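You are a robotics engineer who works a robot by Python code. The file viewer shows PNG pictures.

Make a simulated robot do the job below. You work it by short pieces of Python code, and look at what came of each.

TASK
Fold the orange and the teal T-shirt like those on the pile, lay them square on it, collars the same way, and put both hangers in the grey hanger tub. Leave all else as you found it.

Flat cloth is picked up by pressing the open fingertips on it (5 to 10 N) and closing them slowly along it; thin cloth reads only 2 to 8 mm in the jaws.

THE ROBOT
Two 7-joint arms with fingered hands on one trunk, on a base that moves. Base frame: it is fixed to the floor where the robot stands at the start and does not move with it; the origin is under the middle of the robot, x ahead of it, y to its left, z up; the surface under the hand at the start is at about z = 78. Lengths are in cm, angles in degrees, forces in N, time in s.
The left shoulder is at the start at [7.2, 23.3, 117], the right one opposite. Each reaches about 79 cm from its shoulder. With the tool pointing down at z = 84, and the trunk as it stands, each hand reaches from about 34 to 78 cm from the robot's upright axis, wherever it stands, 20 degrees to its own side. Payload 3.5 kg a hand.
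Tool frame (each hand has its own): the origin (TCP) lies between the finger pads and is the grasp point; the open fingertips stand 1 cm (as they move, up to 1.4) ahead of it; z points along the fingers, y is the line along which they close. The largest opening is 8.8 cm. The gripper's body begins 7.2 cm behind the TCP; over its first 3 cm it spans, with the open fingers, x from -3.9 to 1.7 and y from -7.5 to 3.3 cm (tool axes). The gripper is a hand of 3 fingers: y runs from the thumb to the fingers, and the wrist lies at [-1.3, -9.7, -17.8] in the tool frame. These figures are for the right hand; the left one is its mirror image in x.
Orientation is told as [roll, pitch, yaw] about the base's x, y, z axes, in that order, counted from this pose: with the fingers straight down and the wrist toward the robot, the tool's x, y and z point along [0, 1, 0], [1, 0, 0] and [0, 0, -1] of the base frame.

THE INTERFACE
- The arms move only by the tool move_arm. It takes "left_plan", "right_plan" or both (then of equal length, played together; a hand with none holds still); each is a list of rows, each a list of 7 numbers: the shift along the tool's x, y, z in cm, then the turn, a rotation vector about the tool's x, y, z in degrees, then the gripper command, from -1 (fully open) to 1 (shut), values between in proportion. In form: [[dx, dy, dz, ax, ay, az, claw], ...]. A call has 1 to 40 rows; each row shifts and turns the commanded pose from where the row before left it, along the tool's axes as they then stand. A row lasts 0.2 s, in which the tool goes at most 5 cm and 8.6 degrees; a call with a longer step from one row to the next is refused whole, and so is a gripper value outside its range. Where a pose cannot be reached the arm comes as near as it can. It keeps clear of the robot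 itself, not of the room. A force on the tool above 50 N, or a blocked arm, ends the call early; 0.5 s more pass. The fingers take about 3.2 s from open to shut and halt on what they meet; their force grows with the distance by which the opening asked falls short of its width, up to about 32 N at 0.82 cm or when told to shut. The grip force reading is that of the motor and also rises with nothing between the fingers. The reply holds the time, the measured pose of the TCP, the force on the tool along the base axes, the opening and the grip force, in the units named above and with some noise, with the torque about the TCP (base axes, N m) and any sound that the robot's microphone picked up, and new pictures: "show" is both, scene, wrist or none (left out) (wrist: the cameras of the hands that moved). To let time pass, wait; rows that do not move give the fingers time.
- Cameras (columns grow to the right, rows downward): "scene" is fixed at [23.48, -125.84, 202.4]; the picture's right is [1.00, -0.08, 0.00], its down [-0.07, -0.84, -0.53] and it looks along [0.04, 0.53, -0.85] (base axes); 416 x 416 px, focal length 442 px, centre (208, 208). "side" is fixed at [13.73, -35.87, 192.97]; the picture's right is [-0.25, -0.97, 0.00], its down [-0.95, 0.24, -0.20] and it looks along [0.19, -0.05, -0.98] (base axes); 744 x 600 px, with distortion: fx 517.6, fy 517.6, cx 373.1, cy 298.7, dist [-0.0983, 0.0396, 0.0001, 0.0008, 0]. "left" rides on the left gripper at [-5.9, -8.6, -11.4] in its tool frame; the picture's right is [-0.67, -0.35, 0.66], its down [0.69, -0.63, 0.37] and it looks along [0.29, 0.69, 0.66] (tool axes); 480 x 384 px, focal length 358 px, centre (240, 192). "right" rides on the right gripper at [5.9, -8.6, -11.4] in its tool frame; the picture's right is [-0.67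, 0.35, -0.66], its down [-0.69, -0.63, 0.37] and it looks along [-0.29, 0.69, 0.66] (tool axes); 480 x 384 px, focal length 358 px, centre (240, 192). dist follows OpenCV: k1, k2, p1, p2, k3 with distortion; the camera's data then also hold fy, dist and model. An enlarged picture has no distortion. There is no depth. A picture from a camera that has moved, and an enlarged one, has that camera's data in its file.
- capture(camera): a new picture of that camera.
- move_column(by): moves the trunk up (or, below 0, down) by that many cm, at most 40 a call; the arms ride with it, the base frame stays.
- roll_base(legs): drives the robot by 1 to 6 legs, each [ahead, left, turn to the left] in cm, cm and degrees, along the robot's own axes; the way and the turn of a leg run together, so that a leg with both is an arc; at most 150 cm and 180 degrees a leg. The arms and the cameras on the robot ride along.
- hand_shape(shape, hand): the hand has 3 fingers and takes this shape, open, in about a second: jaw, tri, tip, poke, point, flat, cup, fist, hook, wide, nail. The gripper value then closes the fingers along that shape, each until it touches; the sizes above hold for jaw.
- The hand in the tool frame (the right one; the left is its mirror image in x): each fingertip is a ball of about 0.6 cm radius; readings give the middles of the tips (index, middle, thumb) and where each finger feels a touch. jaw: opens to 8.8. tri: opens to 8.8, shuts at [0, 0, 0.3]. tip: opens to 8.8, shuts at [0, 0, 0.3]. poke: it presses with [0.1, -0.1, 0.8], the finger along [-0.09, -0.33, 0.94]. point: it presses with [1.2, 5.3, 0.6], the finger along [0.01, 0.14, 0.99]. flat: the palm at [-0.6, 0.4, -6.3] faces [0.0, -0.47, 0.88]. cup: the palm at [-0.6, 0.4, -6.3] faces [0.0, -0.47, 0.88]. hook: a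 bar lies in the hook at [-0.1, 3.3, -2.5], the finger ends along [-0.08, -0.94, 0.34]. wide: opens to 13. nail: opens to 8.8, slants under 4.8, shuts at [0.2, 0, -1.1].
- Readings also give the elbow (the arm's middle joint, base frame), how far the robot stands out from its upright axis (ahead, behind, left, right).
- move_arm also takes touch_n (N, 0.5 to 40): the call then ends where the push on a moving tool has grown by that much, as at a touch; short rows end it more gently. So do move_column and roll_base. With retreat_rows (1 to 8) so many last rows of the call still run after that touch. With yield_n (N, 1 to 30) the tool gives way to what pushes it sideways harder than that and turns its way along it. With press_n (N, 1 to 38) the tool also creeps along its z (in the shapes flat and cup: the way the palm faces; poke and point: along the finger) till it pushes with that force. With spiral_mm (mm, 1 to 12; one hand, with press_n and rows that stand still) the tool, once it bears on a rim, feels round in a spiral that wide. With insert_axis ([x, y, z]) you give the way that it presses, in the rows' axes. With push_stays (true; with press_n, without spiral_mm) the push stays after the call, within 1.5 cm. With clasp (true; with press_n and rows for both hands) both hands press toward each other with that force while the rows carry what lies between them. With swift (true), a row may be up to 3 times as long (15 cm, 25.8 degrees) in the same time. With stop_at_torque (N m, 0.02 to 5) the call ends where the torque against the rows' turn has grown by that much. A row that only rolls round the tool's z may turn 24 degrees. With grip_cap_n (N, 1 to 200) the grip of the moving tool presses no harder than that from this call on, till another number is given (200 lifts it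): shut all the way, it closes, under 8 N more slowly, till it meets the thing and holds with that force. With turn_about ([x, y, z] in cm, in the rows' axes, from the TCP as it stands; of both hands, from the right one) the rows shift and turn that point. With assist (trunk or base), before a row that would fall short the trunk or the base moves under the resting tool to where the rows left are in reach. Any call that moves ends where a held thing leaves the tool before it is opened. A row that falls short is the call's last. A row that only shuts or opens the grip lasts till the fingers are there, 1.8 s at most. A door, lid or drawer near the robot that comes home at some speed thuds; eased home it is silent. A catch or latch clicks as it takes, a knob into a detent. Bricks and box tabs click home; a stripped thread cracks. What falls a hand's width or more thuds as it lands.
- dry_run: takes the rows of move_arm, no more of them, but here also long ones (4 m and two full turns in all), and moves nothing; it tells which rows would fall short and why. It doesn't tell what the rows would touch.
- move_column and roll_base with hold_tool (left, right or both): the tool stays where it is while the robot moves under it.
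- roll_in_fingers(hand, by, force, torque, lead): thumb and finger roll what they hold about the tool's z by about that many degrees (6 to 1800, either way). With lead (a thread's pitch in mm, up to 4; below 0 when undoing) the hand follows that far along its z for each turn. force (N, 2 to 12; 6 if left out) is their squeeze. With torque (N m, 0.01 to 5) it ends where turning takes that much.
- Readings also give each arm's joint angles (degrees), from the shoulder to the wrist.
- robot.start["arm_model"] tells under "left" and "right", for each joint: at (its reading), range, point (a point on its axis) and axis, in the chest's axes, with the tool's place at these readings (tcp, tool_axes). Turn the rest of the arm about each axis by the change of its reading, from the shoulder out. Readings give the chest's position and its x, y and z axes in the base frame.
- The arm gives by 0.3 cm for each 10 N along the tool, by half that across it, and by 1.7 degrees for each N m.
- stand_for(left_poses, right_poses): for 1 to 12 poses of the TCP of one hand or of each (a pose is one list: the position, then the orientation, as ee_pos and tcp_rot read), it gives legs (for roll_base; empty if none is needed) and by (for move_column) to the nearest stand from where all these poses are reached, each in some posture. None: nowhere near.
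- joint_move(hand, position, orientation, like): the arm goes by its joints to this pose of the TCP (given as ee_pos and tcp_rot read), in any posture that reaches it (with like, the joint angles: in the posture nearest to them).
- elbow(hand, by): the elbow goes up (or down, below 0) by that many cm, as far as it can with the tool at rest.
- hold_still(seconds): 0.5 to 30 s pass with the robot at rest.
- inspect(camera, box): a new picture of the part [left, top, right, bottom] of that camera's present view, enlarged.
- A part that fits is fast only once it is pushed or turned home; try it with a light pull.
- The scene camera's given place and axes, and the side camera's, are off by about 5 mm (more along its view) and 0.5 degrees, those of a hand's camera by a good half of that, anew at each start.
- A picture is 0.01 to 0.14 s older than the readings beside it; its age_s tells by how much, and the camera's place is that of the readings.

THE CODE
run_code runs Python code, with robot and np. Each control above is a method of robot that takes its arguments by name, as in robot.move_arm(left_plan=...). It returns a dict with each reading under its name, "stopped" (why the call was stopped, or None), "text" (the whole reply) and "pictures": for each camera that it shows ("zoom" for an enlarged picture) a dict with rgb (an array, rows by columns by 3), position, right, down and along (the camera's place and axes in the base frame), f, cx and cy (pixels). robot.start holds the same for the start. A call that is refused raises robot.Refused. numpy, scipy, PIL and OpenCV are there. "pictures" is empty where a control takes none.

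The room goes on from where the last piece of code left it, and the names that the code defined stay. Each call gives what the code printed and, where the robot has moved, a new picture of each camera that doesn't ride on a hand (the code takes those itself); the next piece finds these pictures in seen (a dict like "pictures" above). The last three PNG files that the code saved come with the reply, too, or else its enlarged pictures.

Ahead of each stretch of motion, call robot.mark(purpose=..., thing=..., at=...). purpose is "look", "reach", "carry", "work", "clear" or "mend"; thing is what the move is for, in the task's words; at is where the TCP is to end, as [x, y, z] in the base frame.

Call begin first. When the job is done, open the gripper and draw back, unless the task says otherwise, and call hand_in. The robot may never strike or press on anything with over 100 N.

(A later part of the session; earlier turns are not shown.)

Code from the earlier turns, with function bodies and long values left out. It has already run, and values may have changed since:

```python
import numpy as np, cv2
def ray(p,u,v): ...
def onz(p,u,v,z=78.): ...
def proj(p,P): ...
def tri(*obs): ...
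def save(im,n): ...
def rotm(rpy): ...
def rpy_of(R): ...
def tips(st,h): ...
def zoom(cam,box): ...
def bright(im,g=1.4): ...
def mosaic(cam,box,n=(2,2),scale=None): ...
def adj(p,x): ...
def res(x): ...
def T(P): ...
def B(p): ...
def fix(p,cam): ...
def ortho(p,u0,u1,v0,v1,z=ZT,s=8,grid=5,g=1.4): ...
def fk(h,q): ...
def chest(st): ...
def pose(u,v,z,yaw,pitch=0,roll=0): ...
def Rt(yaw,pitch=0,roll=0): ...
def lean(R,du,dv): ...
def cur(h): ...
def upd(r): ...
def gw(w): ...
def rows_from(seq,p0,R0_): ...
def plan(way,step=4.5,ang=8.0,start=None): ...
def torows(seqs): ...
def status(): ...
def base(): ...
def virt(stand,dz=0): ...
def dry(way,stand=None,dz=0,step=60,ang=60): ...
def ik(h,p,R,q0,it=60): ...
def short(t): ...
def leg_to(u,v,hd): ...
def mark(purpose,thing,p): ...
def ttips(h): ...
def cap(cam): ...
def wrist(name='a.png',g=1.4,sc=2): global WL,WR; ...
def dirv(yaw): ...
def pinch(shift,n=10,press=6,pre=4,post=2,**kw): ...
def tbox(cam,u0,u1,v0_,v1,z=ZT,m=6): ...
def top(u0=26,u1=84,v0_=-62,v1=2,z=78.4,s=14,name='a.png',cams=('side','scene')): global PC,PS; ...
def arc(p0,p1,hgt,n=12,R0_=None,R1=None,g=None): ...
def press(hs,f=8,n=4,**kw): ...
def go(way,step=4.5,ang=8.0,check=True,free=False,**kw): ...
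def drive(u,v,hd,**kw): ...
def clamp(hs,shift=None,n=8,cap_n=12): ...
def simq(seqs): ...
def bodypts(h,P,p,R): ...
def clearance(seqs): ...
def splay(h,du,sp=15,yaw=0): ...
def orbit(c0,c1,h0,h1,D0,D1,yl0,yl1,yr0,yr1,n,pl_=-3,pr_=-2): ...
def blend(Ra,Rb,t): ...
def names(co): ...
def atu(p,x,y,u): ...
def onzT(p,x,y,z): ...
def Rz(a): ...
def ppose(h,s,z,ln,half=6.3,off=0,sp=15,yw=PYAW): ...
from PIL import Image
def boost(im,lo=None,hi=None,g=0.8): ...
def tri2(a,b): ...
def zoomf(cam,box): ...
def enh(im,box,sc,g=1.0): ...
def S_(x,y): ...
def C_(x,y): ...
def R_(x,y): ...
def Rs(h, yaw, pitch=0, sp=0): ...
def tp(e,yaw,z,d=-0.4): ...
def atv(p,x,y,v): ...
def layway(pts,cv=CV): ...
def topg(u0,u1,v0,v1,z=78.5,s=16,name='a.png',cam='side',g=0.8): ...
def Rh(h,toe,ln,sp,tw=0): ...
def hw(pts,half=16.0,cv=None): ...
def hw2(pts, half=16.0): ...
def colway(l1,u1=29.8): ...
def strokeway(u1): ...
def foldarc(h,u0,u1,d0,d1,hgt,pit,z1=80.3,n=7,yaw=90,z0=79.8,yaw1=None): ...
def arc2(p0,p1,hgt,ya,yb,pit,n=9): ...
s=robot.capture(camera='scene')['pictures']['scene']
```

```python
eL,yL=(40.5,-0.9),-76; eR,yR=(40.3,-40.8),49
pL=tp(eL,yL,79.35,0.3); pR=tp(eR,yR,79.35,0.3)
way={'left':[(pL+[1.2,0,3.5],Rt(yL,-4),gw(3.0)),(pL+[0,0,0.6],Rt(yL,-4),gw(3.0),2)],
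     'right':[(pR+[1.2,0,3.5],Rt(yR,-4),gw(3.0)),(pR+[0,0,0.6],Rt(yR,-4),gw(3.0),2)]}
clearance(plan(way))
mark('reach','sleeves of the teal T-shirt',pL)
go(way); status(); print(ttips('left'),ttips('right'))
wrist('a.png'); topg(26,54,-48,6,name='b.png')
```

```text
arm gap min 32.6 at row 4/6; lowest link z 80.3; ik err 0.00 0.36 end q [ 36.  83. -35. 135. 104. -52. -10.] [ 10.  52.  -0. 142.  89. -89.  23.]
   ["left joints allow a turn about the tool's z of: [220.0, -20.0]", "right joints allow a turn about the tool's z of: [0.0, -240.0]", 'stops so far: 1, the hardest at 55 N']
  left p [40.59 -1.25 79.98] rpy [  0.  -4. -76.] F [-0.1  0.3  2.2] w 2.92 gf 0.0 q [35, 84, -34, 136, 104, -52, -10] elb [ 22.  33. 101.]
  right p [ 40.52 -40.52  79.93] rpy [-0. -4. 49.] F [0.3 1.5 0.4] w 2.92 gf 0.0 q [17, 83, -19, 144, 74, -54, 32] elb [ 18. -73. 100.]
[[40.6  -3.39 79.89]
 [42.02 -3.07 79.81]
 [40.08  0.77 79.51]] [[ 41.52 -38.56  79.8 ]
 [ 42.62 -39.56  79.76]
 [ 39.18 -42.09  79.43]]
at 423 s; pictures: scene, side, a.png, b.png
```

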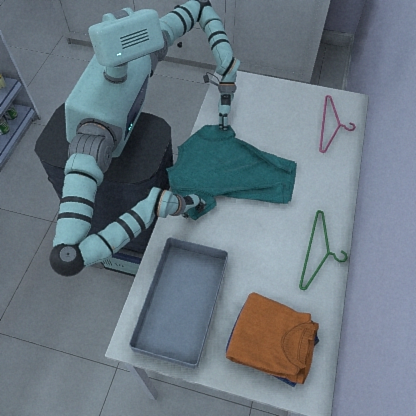

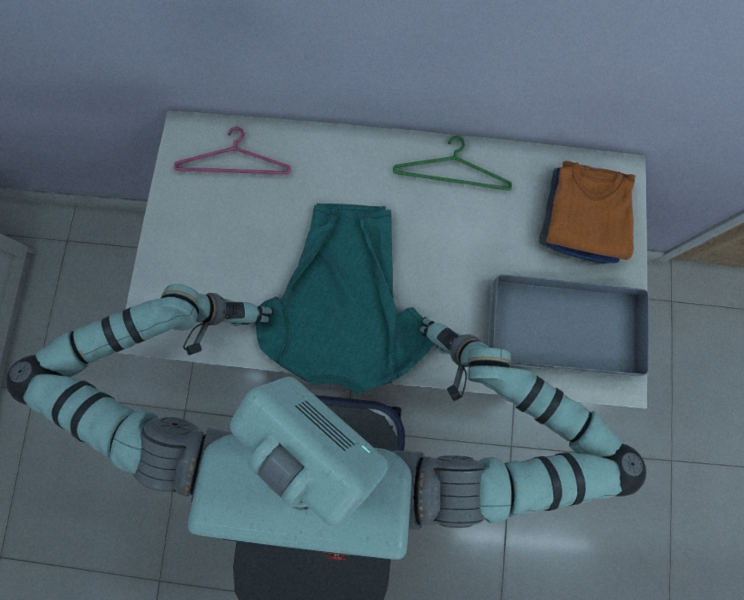

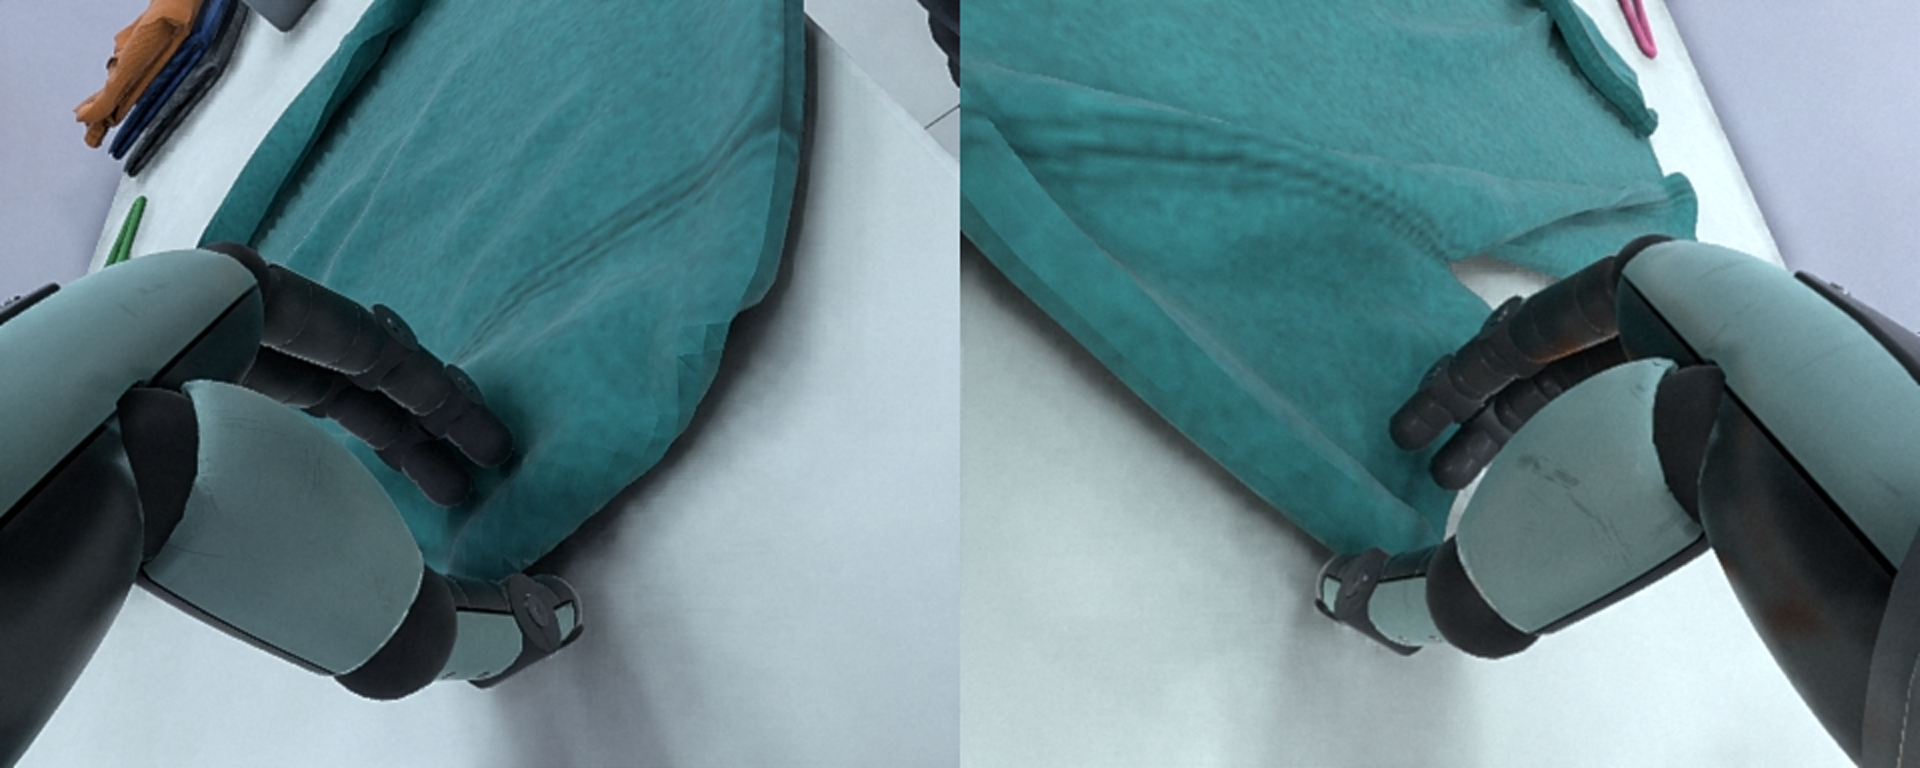

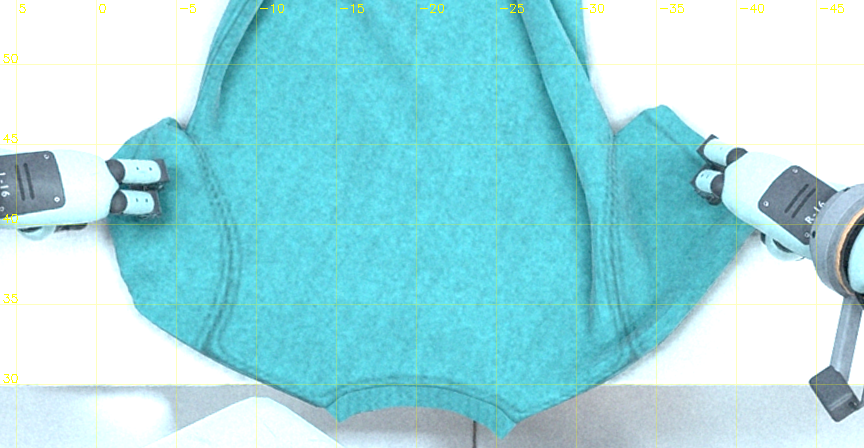

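```python
go({'left':[(pL,Rt(yL,-4),gw(3.0))],'right':[(pR,Rt(yR,-4),gw(3.0))]})
pinch({'left':1.3,'right':1.3},n=9,press=5,pre=2,grip_cap_n=16)
status(); wrist('a.png')
```

```text
["left joints allow a turn about the tool's z of: [230.0, -20.0]", "right joints allow a turn about the tool's z of: [0.0, -250.0]", 'stops so far: 1, the hardest at 55 N']
['t: 427.3', "left joints allow a turn about the tool's z of: [230.0, -30.0]", "right joints allow a turn about the tool's z of: [0.0, -250.0]", 'stops so far: 1, the hardest at 55 N'] None
  left p [40.85 -2.47 79.11] rpy [ -0.  -4. -76.] F [-1.6  1.1  5.2] w 0.44 gf 16.1 q [38, 80, -37, 135, 100, -54, -6] elb [ 23.  32. 100.]
  right p [ 41.45 -39.55  79.01] rpy [ 0. -4. 49.] F [-1.3  0.9  5.6] w 0.52 gf 16.3 q [21, 78, -23, 142, 74, -57, 32] elb [ 19. -72.  98.]
at 427 s; pictures: scene, side, a.png
```

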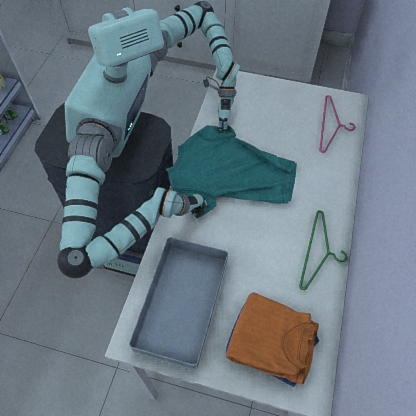

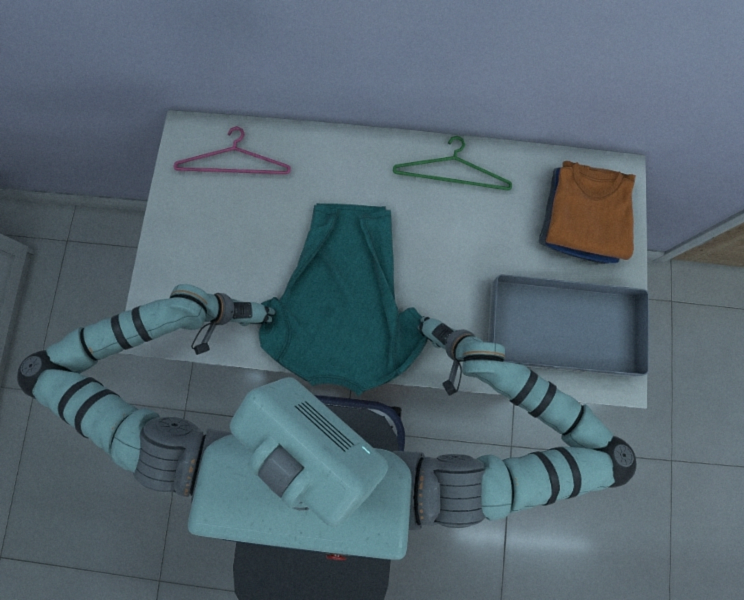

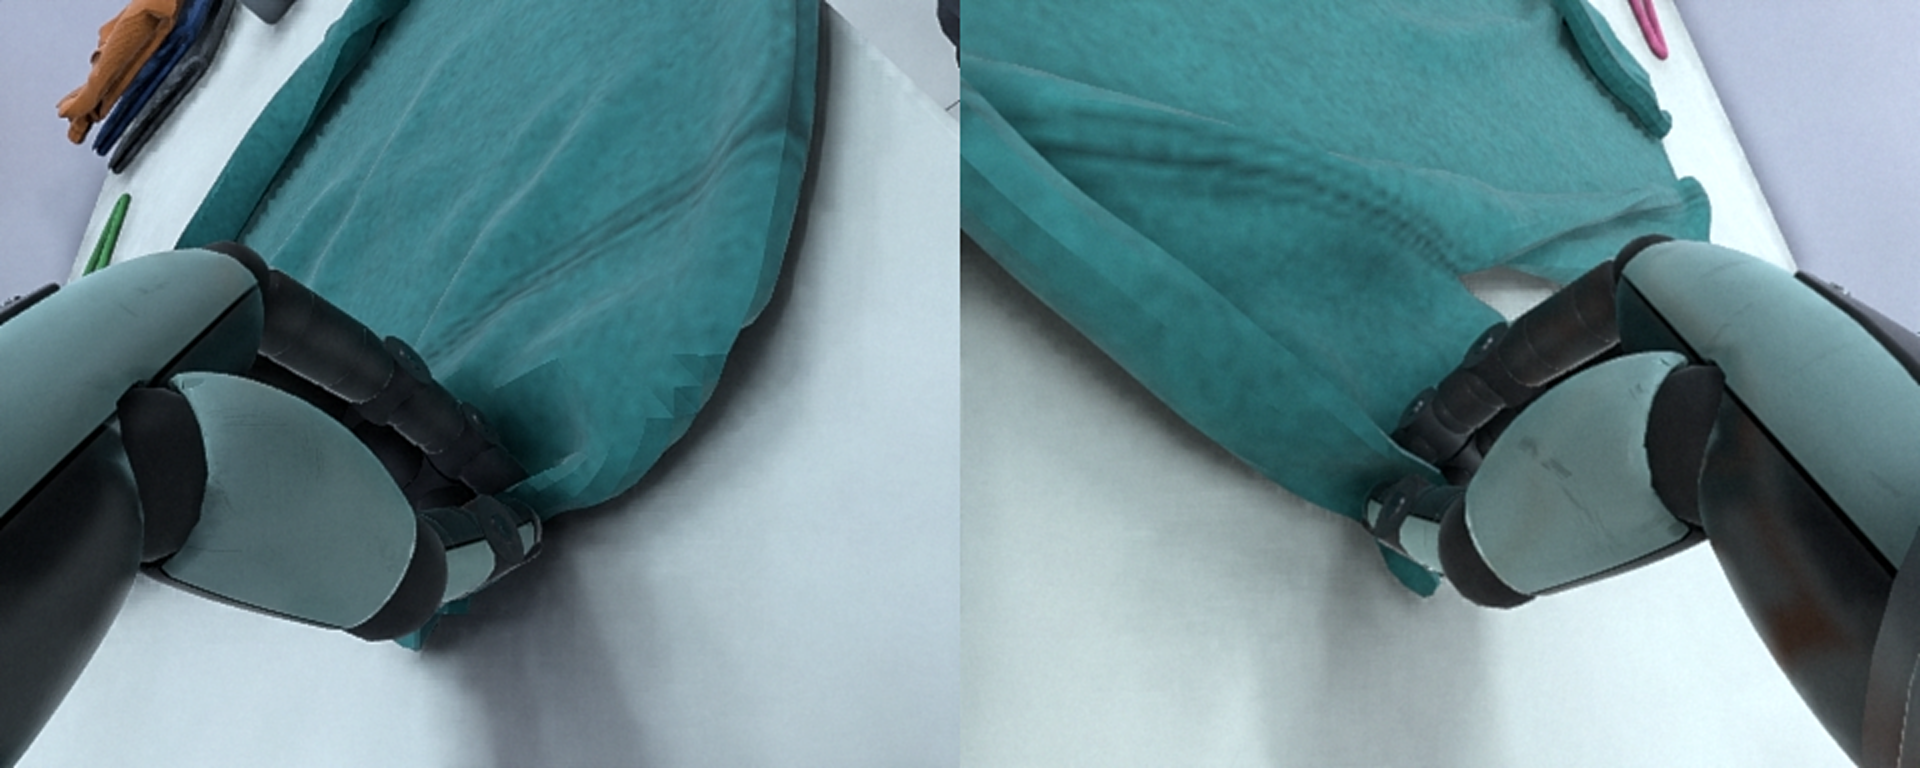

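```python
w=arc2([40.8,-2.4,79.6],[38.2,-18.6,80.8],6,-76,-100,45)
way={'left':w}
clearance(plan(way))
mark('work','fold the left sleeve of the teal T-shirt',w[-1][0])
go(way); status(); wrist('a.png'); topg(22,76,-48,8,name='b.png')
```

```text
arm gap min 10.5 at row 9/9; lowest link z 82.9; ik err 0.01 0.00 end q [  99.   25.  -82.  112.  120. -111.   44.] [ 21.  78. -23. 141.  74. -57.  31.]
   ["left joints allow a turn about the tool's z of: [60.0, -70.0]", 'stops so far: 1, the hardest at 55 N']
  left p [ 38.3 -18.6  80.7] rpy [  -0.   45. -100.] F [1.5 1.4 0.6] w 0.44 gf 16.0 q [100, 26, -82, 113, 120, -110, 44] elb [ 44.   3. 104.]
  right p [ 41.46 -39.59  79.03] rpy [ 0. -4. 49.] F [-1.2  1.6  6. ] w 0.48 gf 16.2 q [21, 78, -23, 142, 73, -57, 32] elb [ 19. -72.  98.]
at 430 s; pictures: scene, side, a.png, b.png
```

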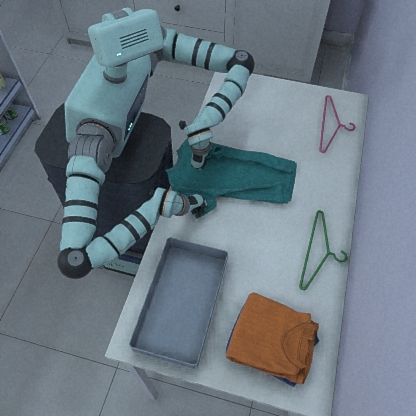

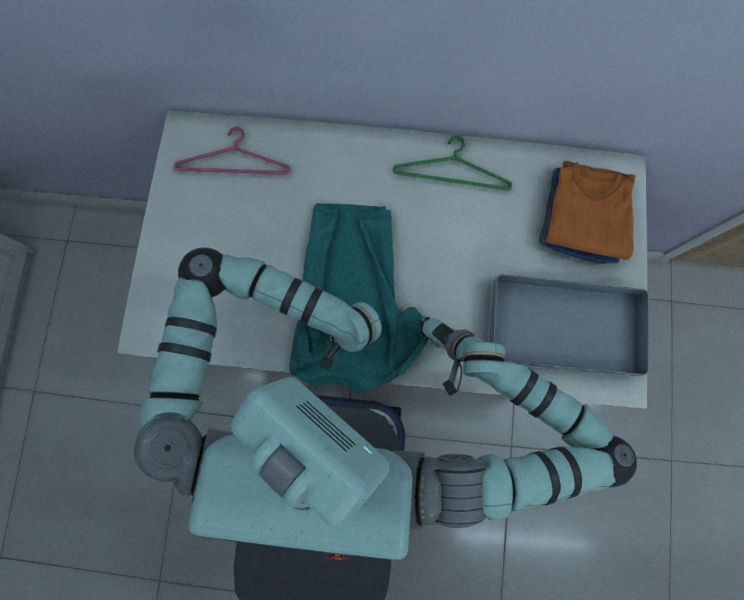

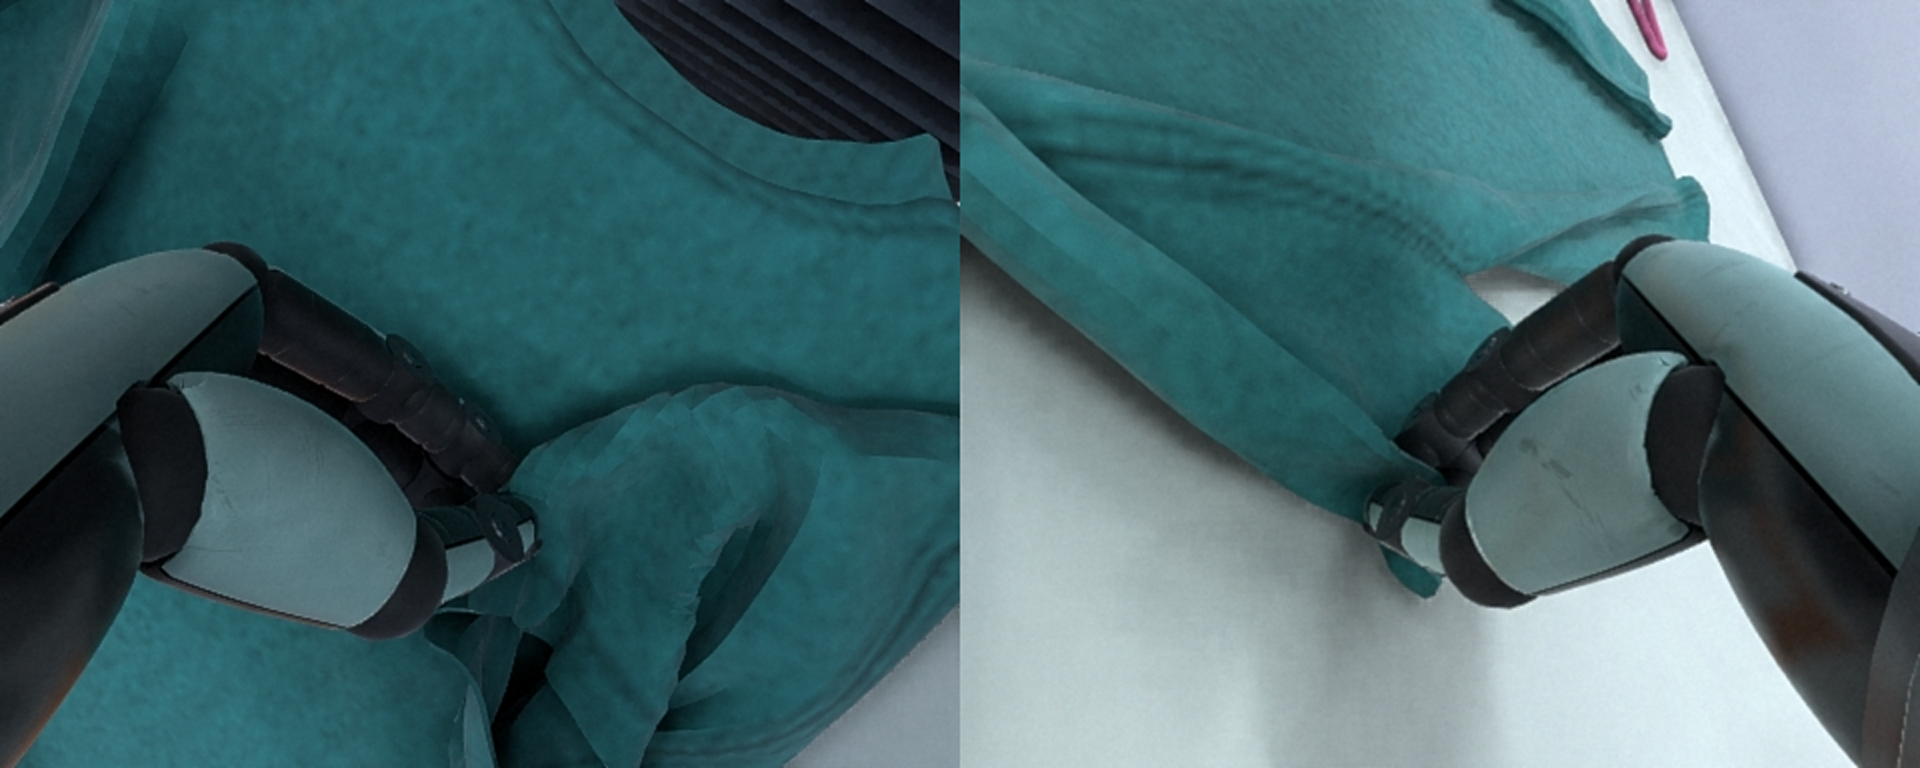

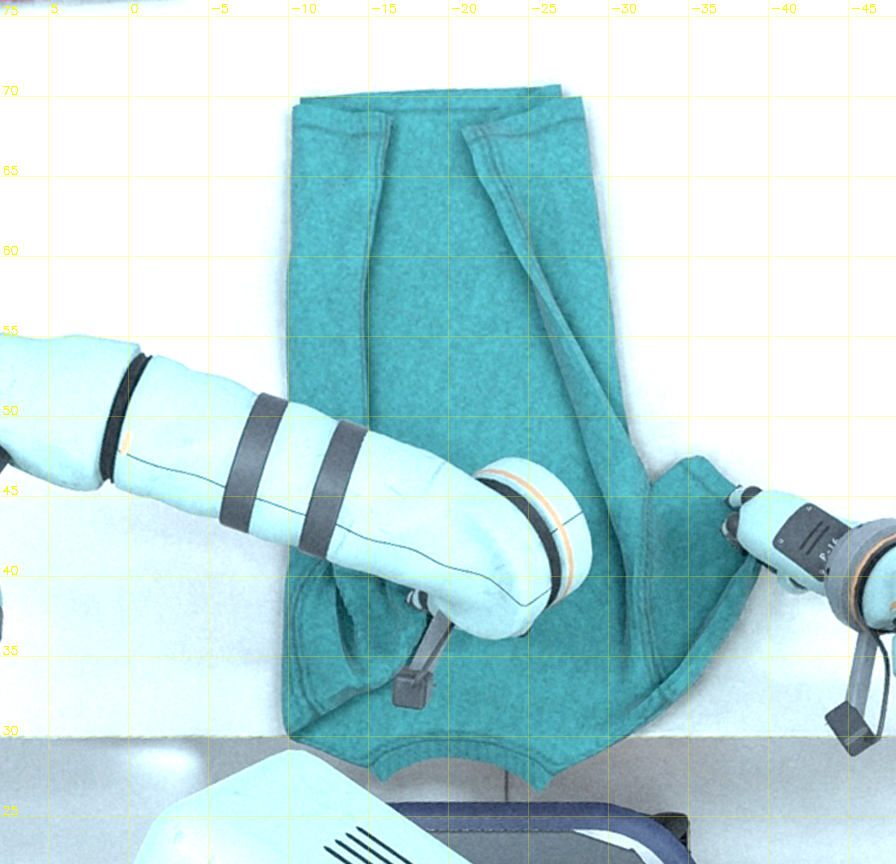

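```python
way={'left':[([38.2,-21.0,80.7],Rt(-100,45),None,3)]}
clearance(plan(way))
go(way); status(); topg(22,76,-48,8,name='b.png'); wrist('a.png')
```

```text
arm gap min 8.3 at row 3/3; lowest link z 82.8; ik err 0.02 0.00 end q [ 100.   21.  -82.  107.  120. -110.   43.] [ 21.  78. -23. 141.  73. -57.  31.]
   ["left joints allow a turn about the tool's z of: [60.0, -60.0]", 'stops so far: 1, the hardest at 55 N']
  left p [ 38.16 -20.98  80.65] rpy [  -0.   45. -100.] F [1.9 3.6 0.4] w 0.44 gf 16.4 q [101, 21, -82, 108, 120, -109, 44] elb [ 44.   1. 104.]
  right p [ 41.45 -39.58  79.02] rpy [ 0. -4. 49.] F [-1.2  1.3  5.9] w 0.48 gf 16.2 q [21, 78, -23, 142, 73, -57, 32] elb [ 19. -72.  98.]
at 431 s; pictures: scene, side, b.png, a.png
```

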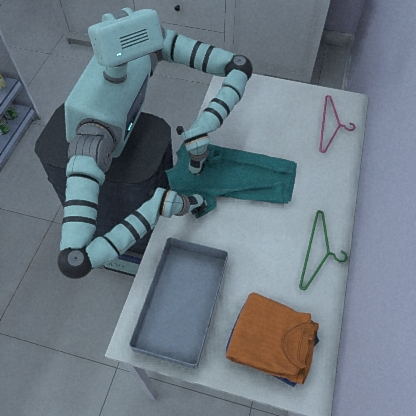

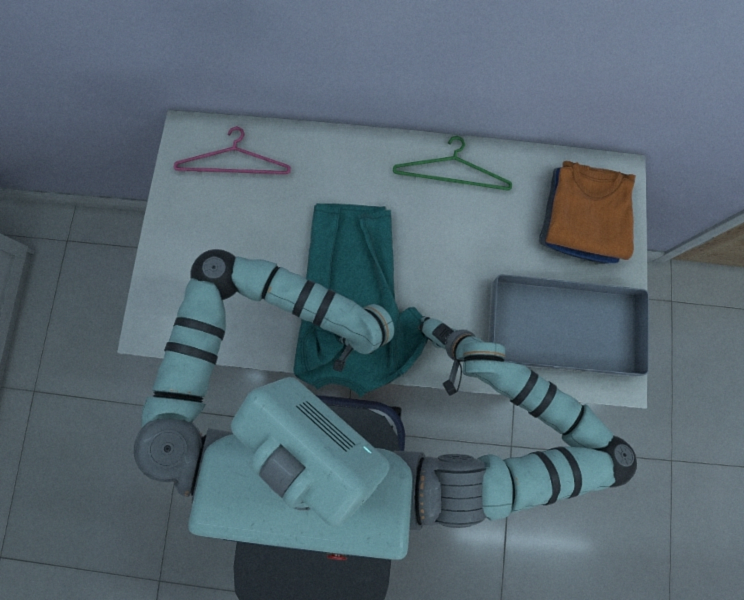

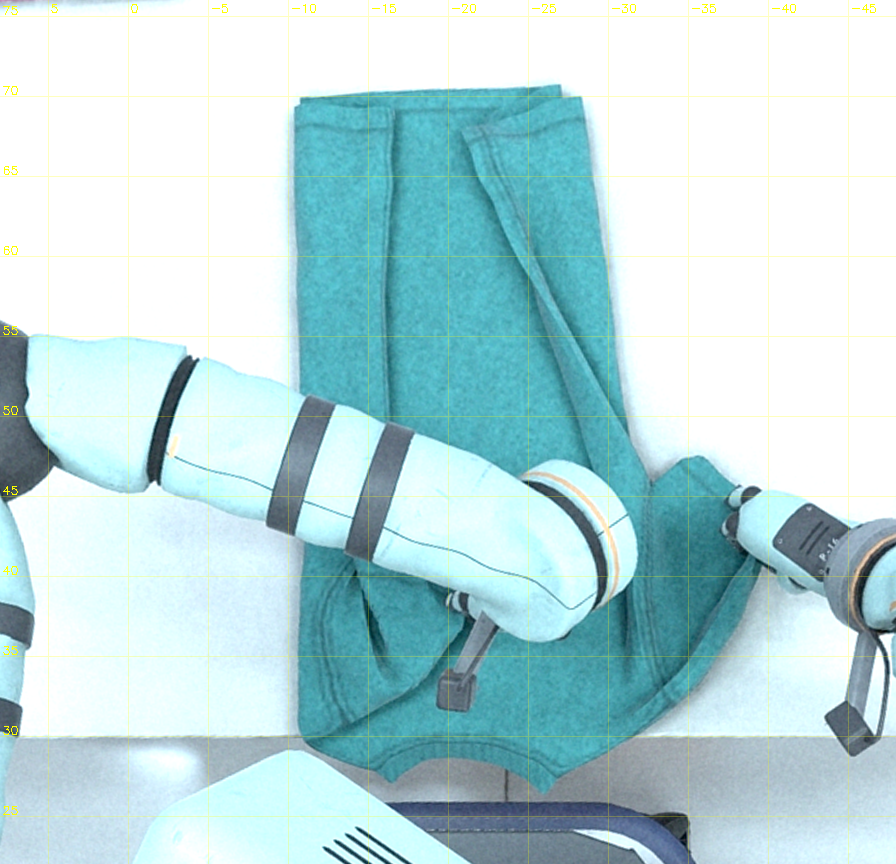

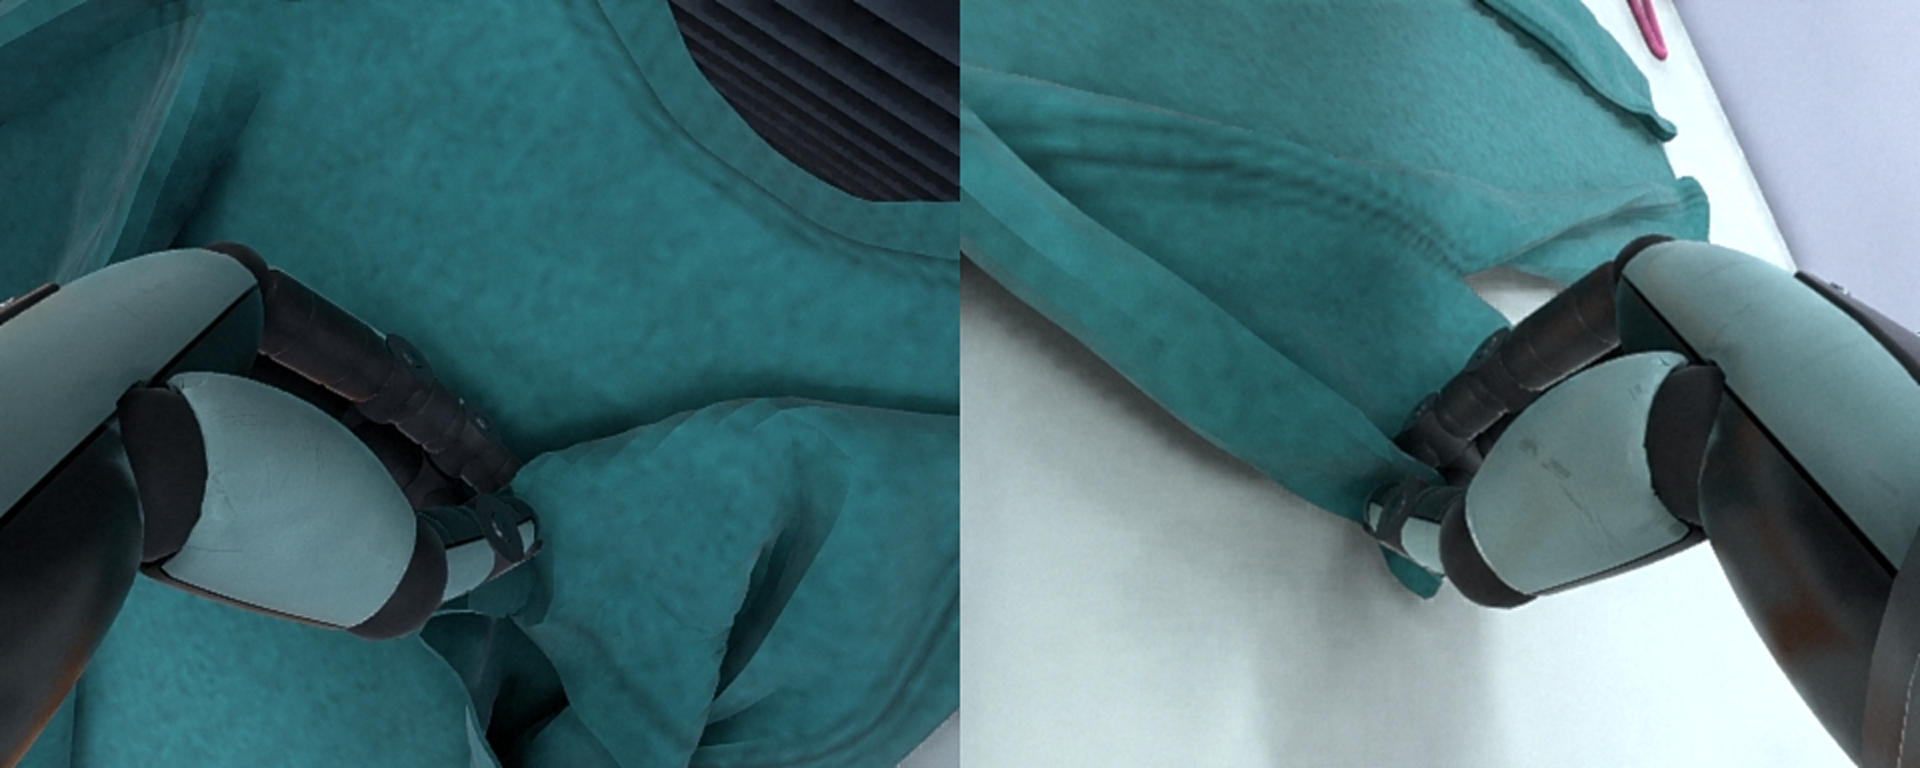

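```python
p,R=cur('left'); zt=R[:,2]
w=[(p+[0,0,0.35],R,gw(1.5),3),(p+[0,0,0.35]-1.8*zt,R,gw(1.7),2),(p+[0.5,-1.5,5.0],Rt(-98,38),gw(2.0),2),([43,-12,90],Rt(-80,15),gw(3.0)),([50,-3,91],Rt(-55,0),gw(3.0))]
way={'left':w}
clearance(plan(way))
mark('clear','left sleeve of the teal T-shirt',w[-1][0])
go(way,free=True); status(); topg(22,76,-48,8,name='b.png'); wrist('a.png')
```

```text
arm gap min 7.5 at row 5/15; lowest link z 82.9; ik err 0.02 0.00 end q [ 65.  77. -39. 126. 107. -73.  29.] [ 21.  78. -23. 141.  74. -57.  31.]
   ["left joints allow a turn about the tool's z of: [80.0, -90.0]", 'stops so far: 1, the hardest at 55 N']
  left p [50.1  -3.17 91.07] rpy [  0.   0. -55.] F [-0.6  0.8  1.2] w 3.0 gf 0.1 q [66, 77, -38, 126, 108, -74, 30] elb [ 30.  29. 104.]
  right p [ 41.45 -39.55  79.02] rpy [ 0. -4. 49.] F [-1.   1.1  5.4] w 0.48 gf 15.9 q [21, 78, -23, 142, 74, -57, 32] elb [ 19. -72.  98.]
at 435 s; pictures: scene, side, b.png, a.png
```

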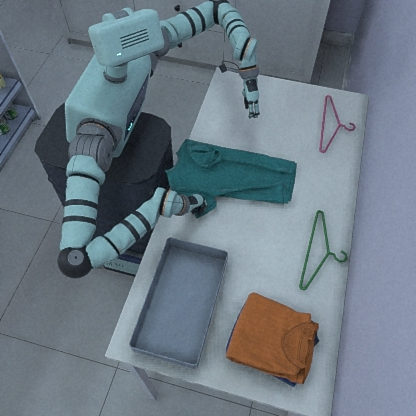

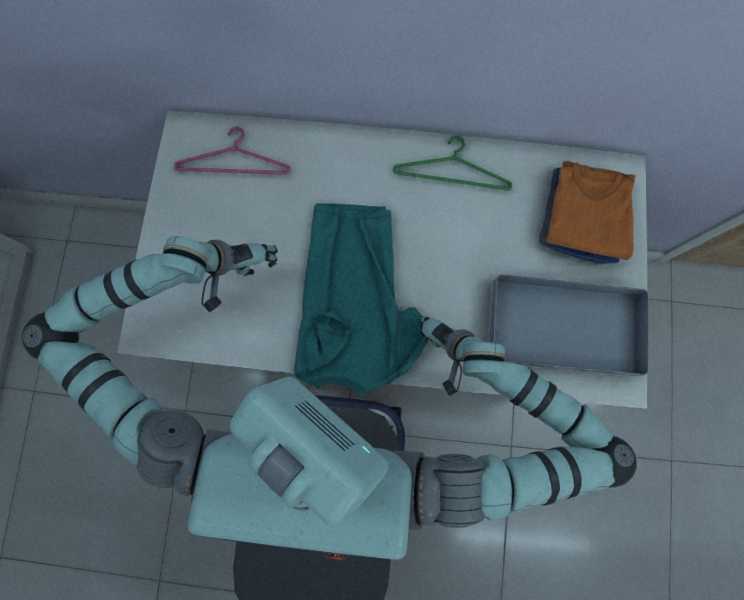

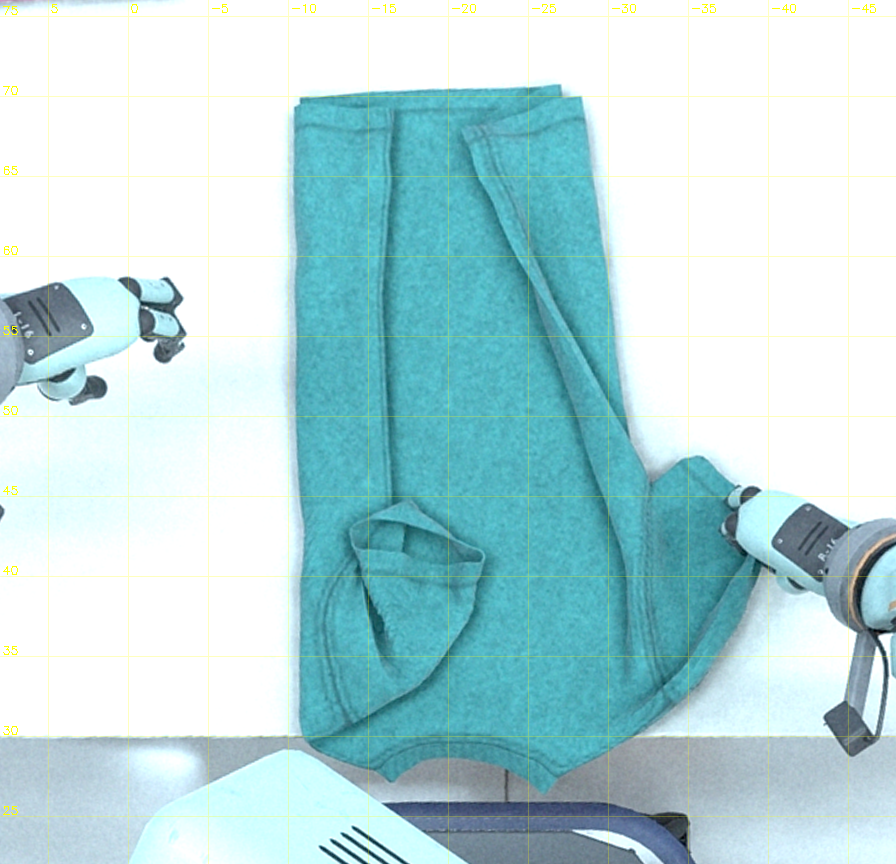

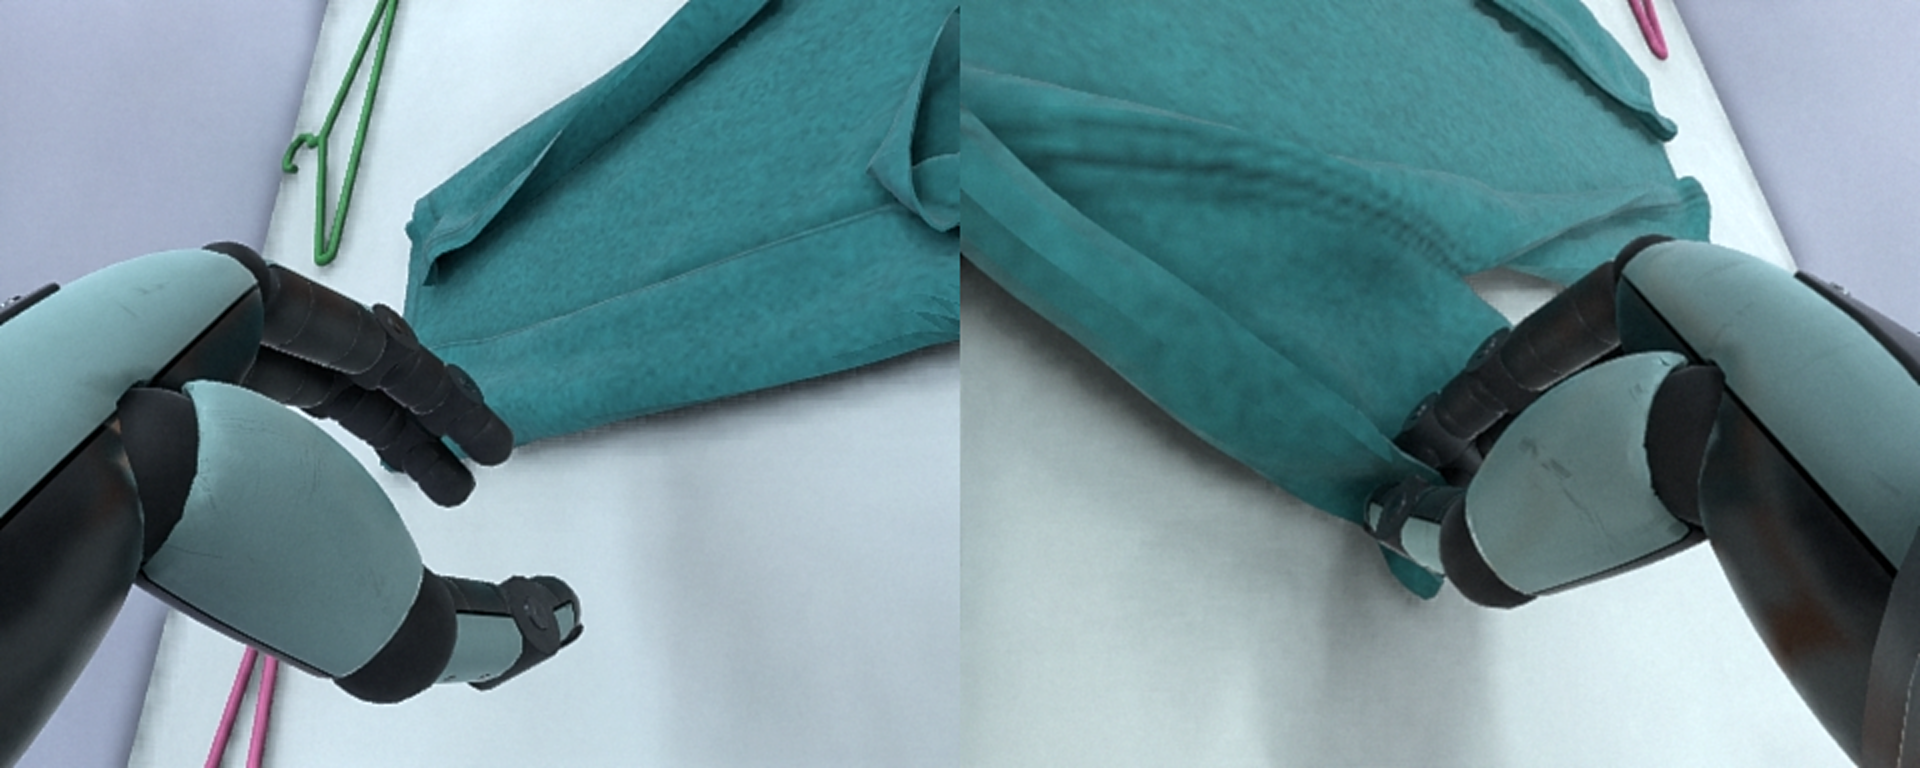

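```python
ps=zoomf('side',tbox('side',29,48,-28,-8,z=79.5,m=2)); pc=zoomf('scene',tbox('scene',29,48,-28,-8,z=79.5,m=2))
print(ps['rgb'].shape,pc['rgb'].shape)
Image.fromarray(boost(ps['rgb'],g=0.8)).save('a.png'); Image.fromarray(boost(pc['rgb'],g=0.8)).save('b.png')
```

```text
(603, 744, 3) (416, 416, 3)
at 435 s; pictures: a.png, b.png
```

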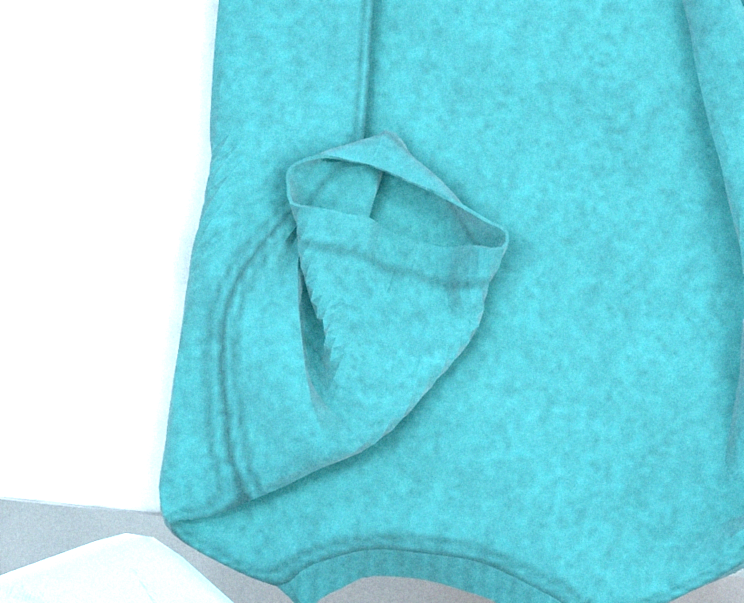

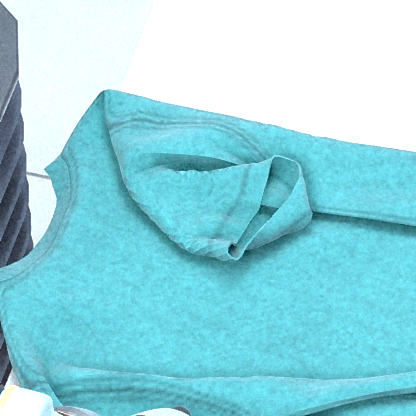

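```python
for a,b in [((392,133),(311,212)),((292,204),(274,157)),((508,235),(237,258)),((290,168),(299,163)),((162,515),(104,91))]:
    try:
        pt,res=tri((ps,*a),(pc,*b)); print(T(pt).round(1),np.round(res,2))
    except Exception as e: print(e)
```

```text
[ 44.4 -17.7  80.3] [0.06 0.06]
[ 41.4 -14.5  80.7] [0.01 0.01]
[ 41.1 -22.3  80.6] [0.06 0.06]
[ 42.8 -14.2  80.2] [0.05 0.05]
[ 29.7 -11.2  79.6] [0.19 0.19]
at 435 s; pictures: none, as the robot has not moved
```

```python
w=arc2([41.4,-39.7,79.6],[38.8,-18.3,82.1],7.3,49,112,42)
way={'right':w}
clearance(plan(way))
mark('work','fold the right sleeve of the teal T-shirt',w[-1][0])
go(way); status(); wrist('a.png'); topg(22,76,-48,8,name='b.png')
```

```text
arm gap min 6.7 at row 18/18; lowest link z 84.5; ik err 0.01 0.00 end q [ 66.  77. -39. 126. 107. -74.  30.] [  96.   22.  -75.  110.  120. -117.   35.]
   ["right joints allow a turn about the tool's z of: [80.0, -60.0]", 'stops so far: 1, the hardest at 55 N']
  left p [50.12 -3.07 91.01] rpy [  0.   0. -55.] F [-0.5  0.3  0.9] w 3.0 gf 0.1 q [66, 78, -38, 127, 108, -74, 30] elb [ 30.  29. 104.]
  right p [ 38.9  -18.23  81.87] rpy [  0.  42. 112.] F [ 0.8  2.2 -0.1] w 0.44 gf 16.1 q [96, 22, -75, 110, 121, -117, 36] elb [ 44. -41. 102.]
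at 439 s; pictures: scene, side, a.png, b.png
```

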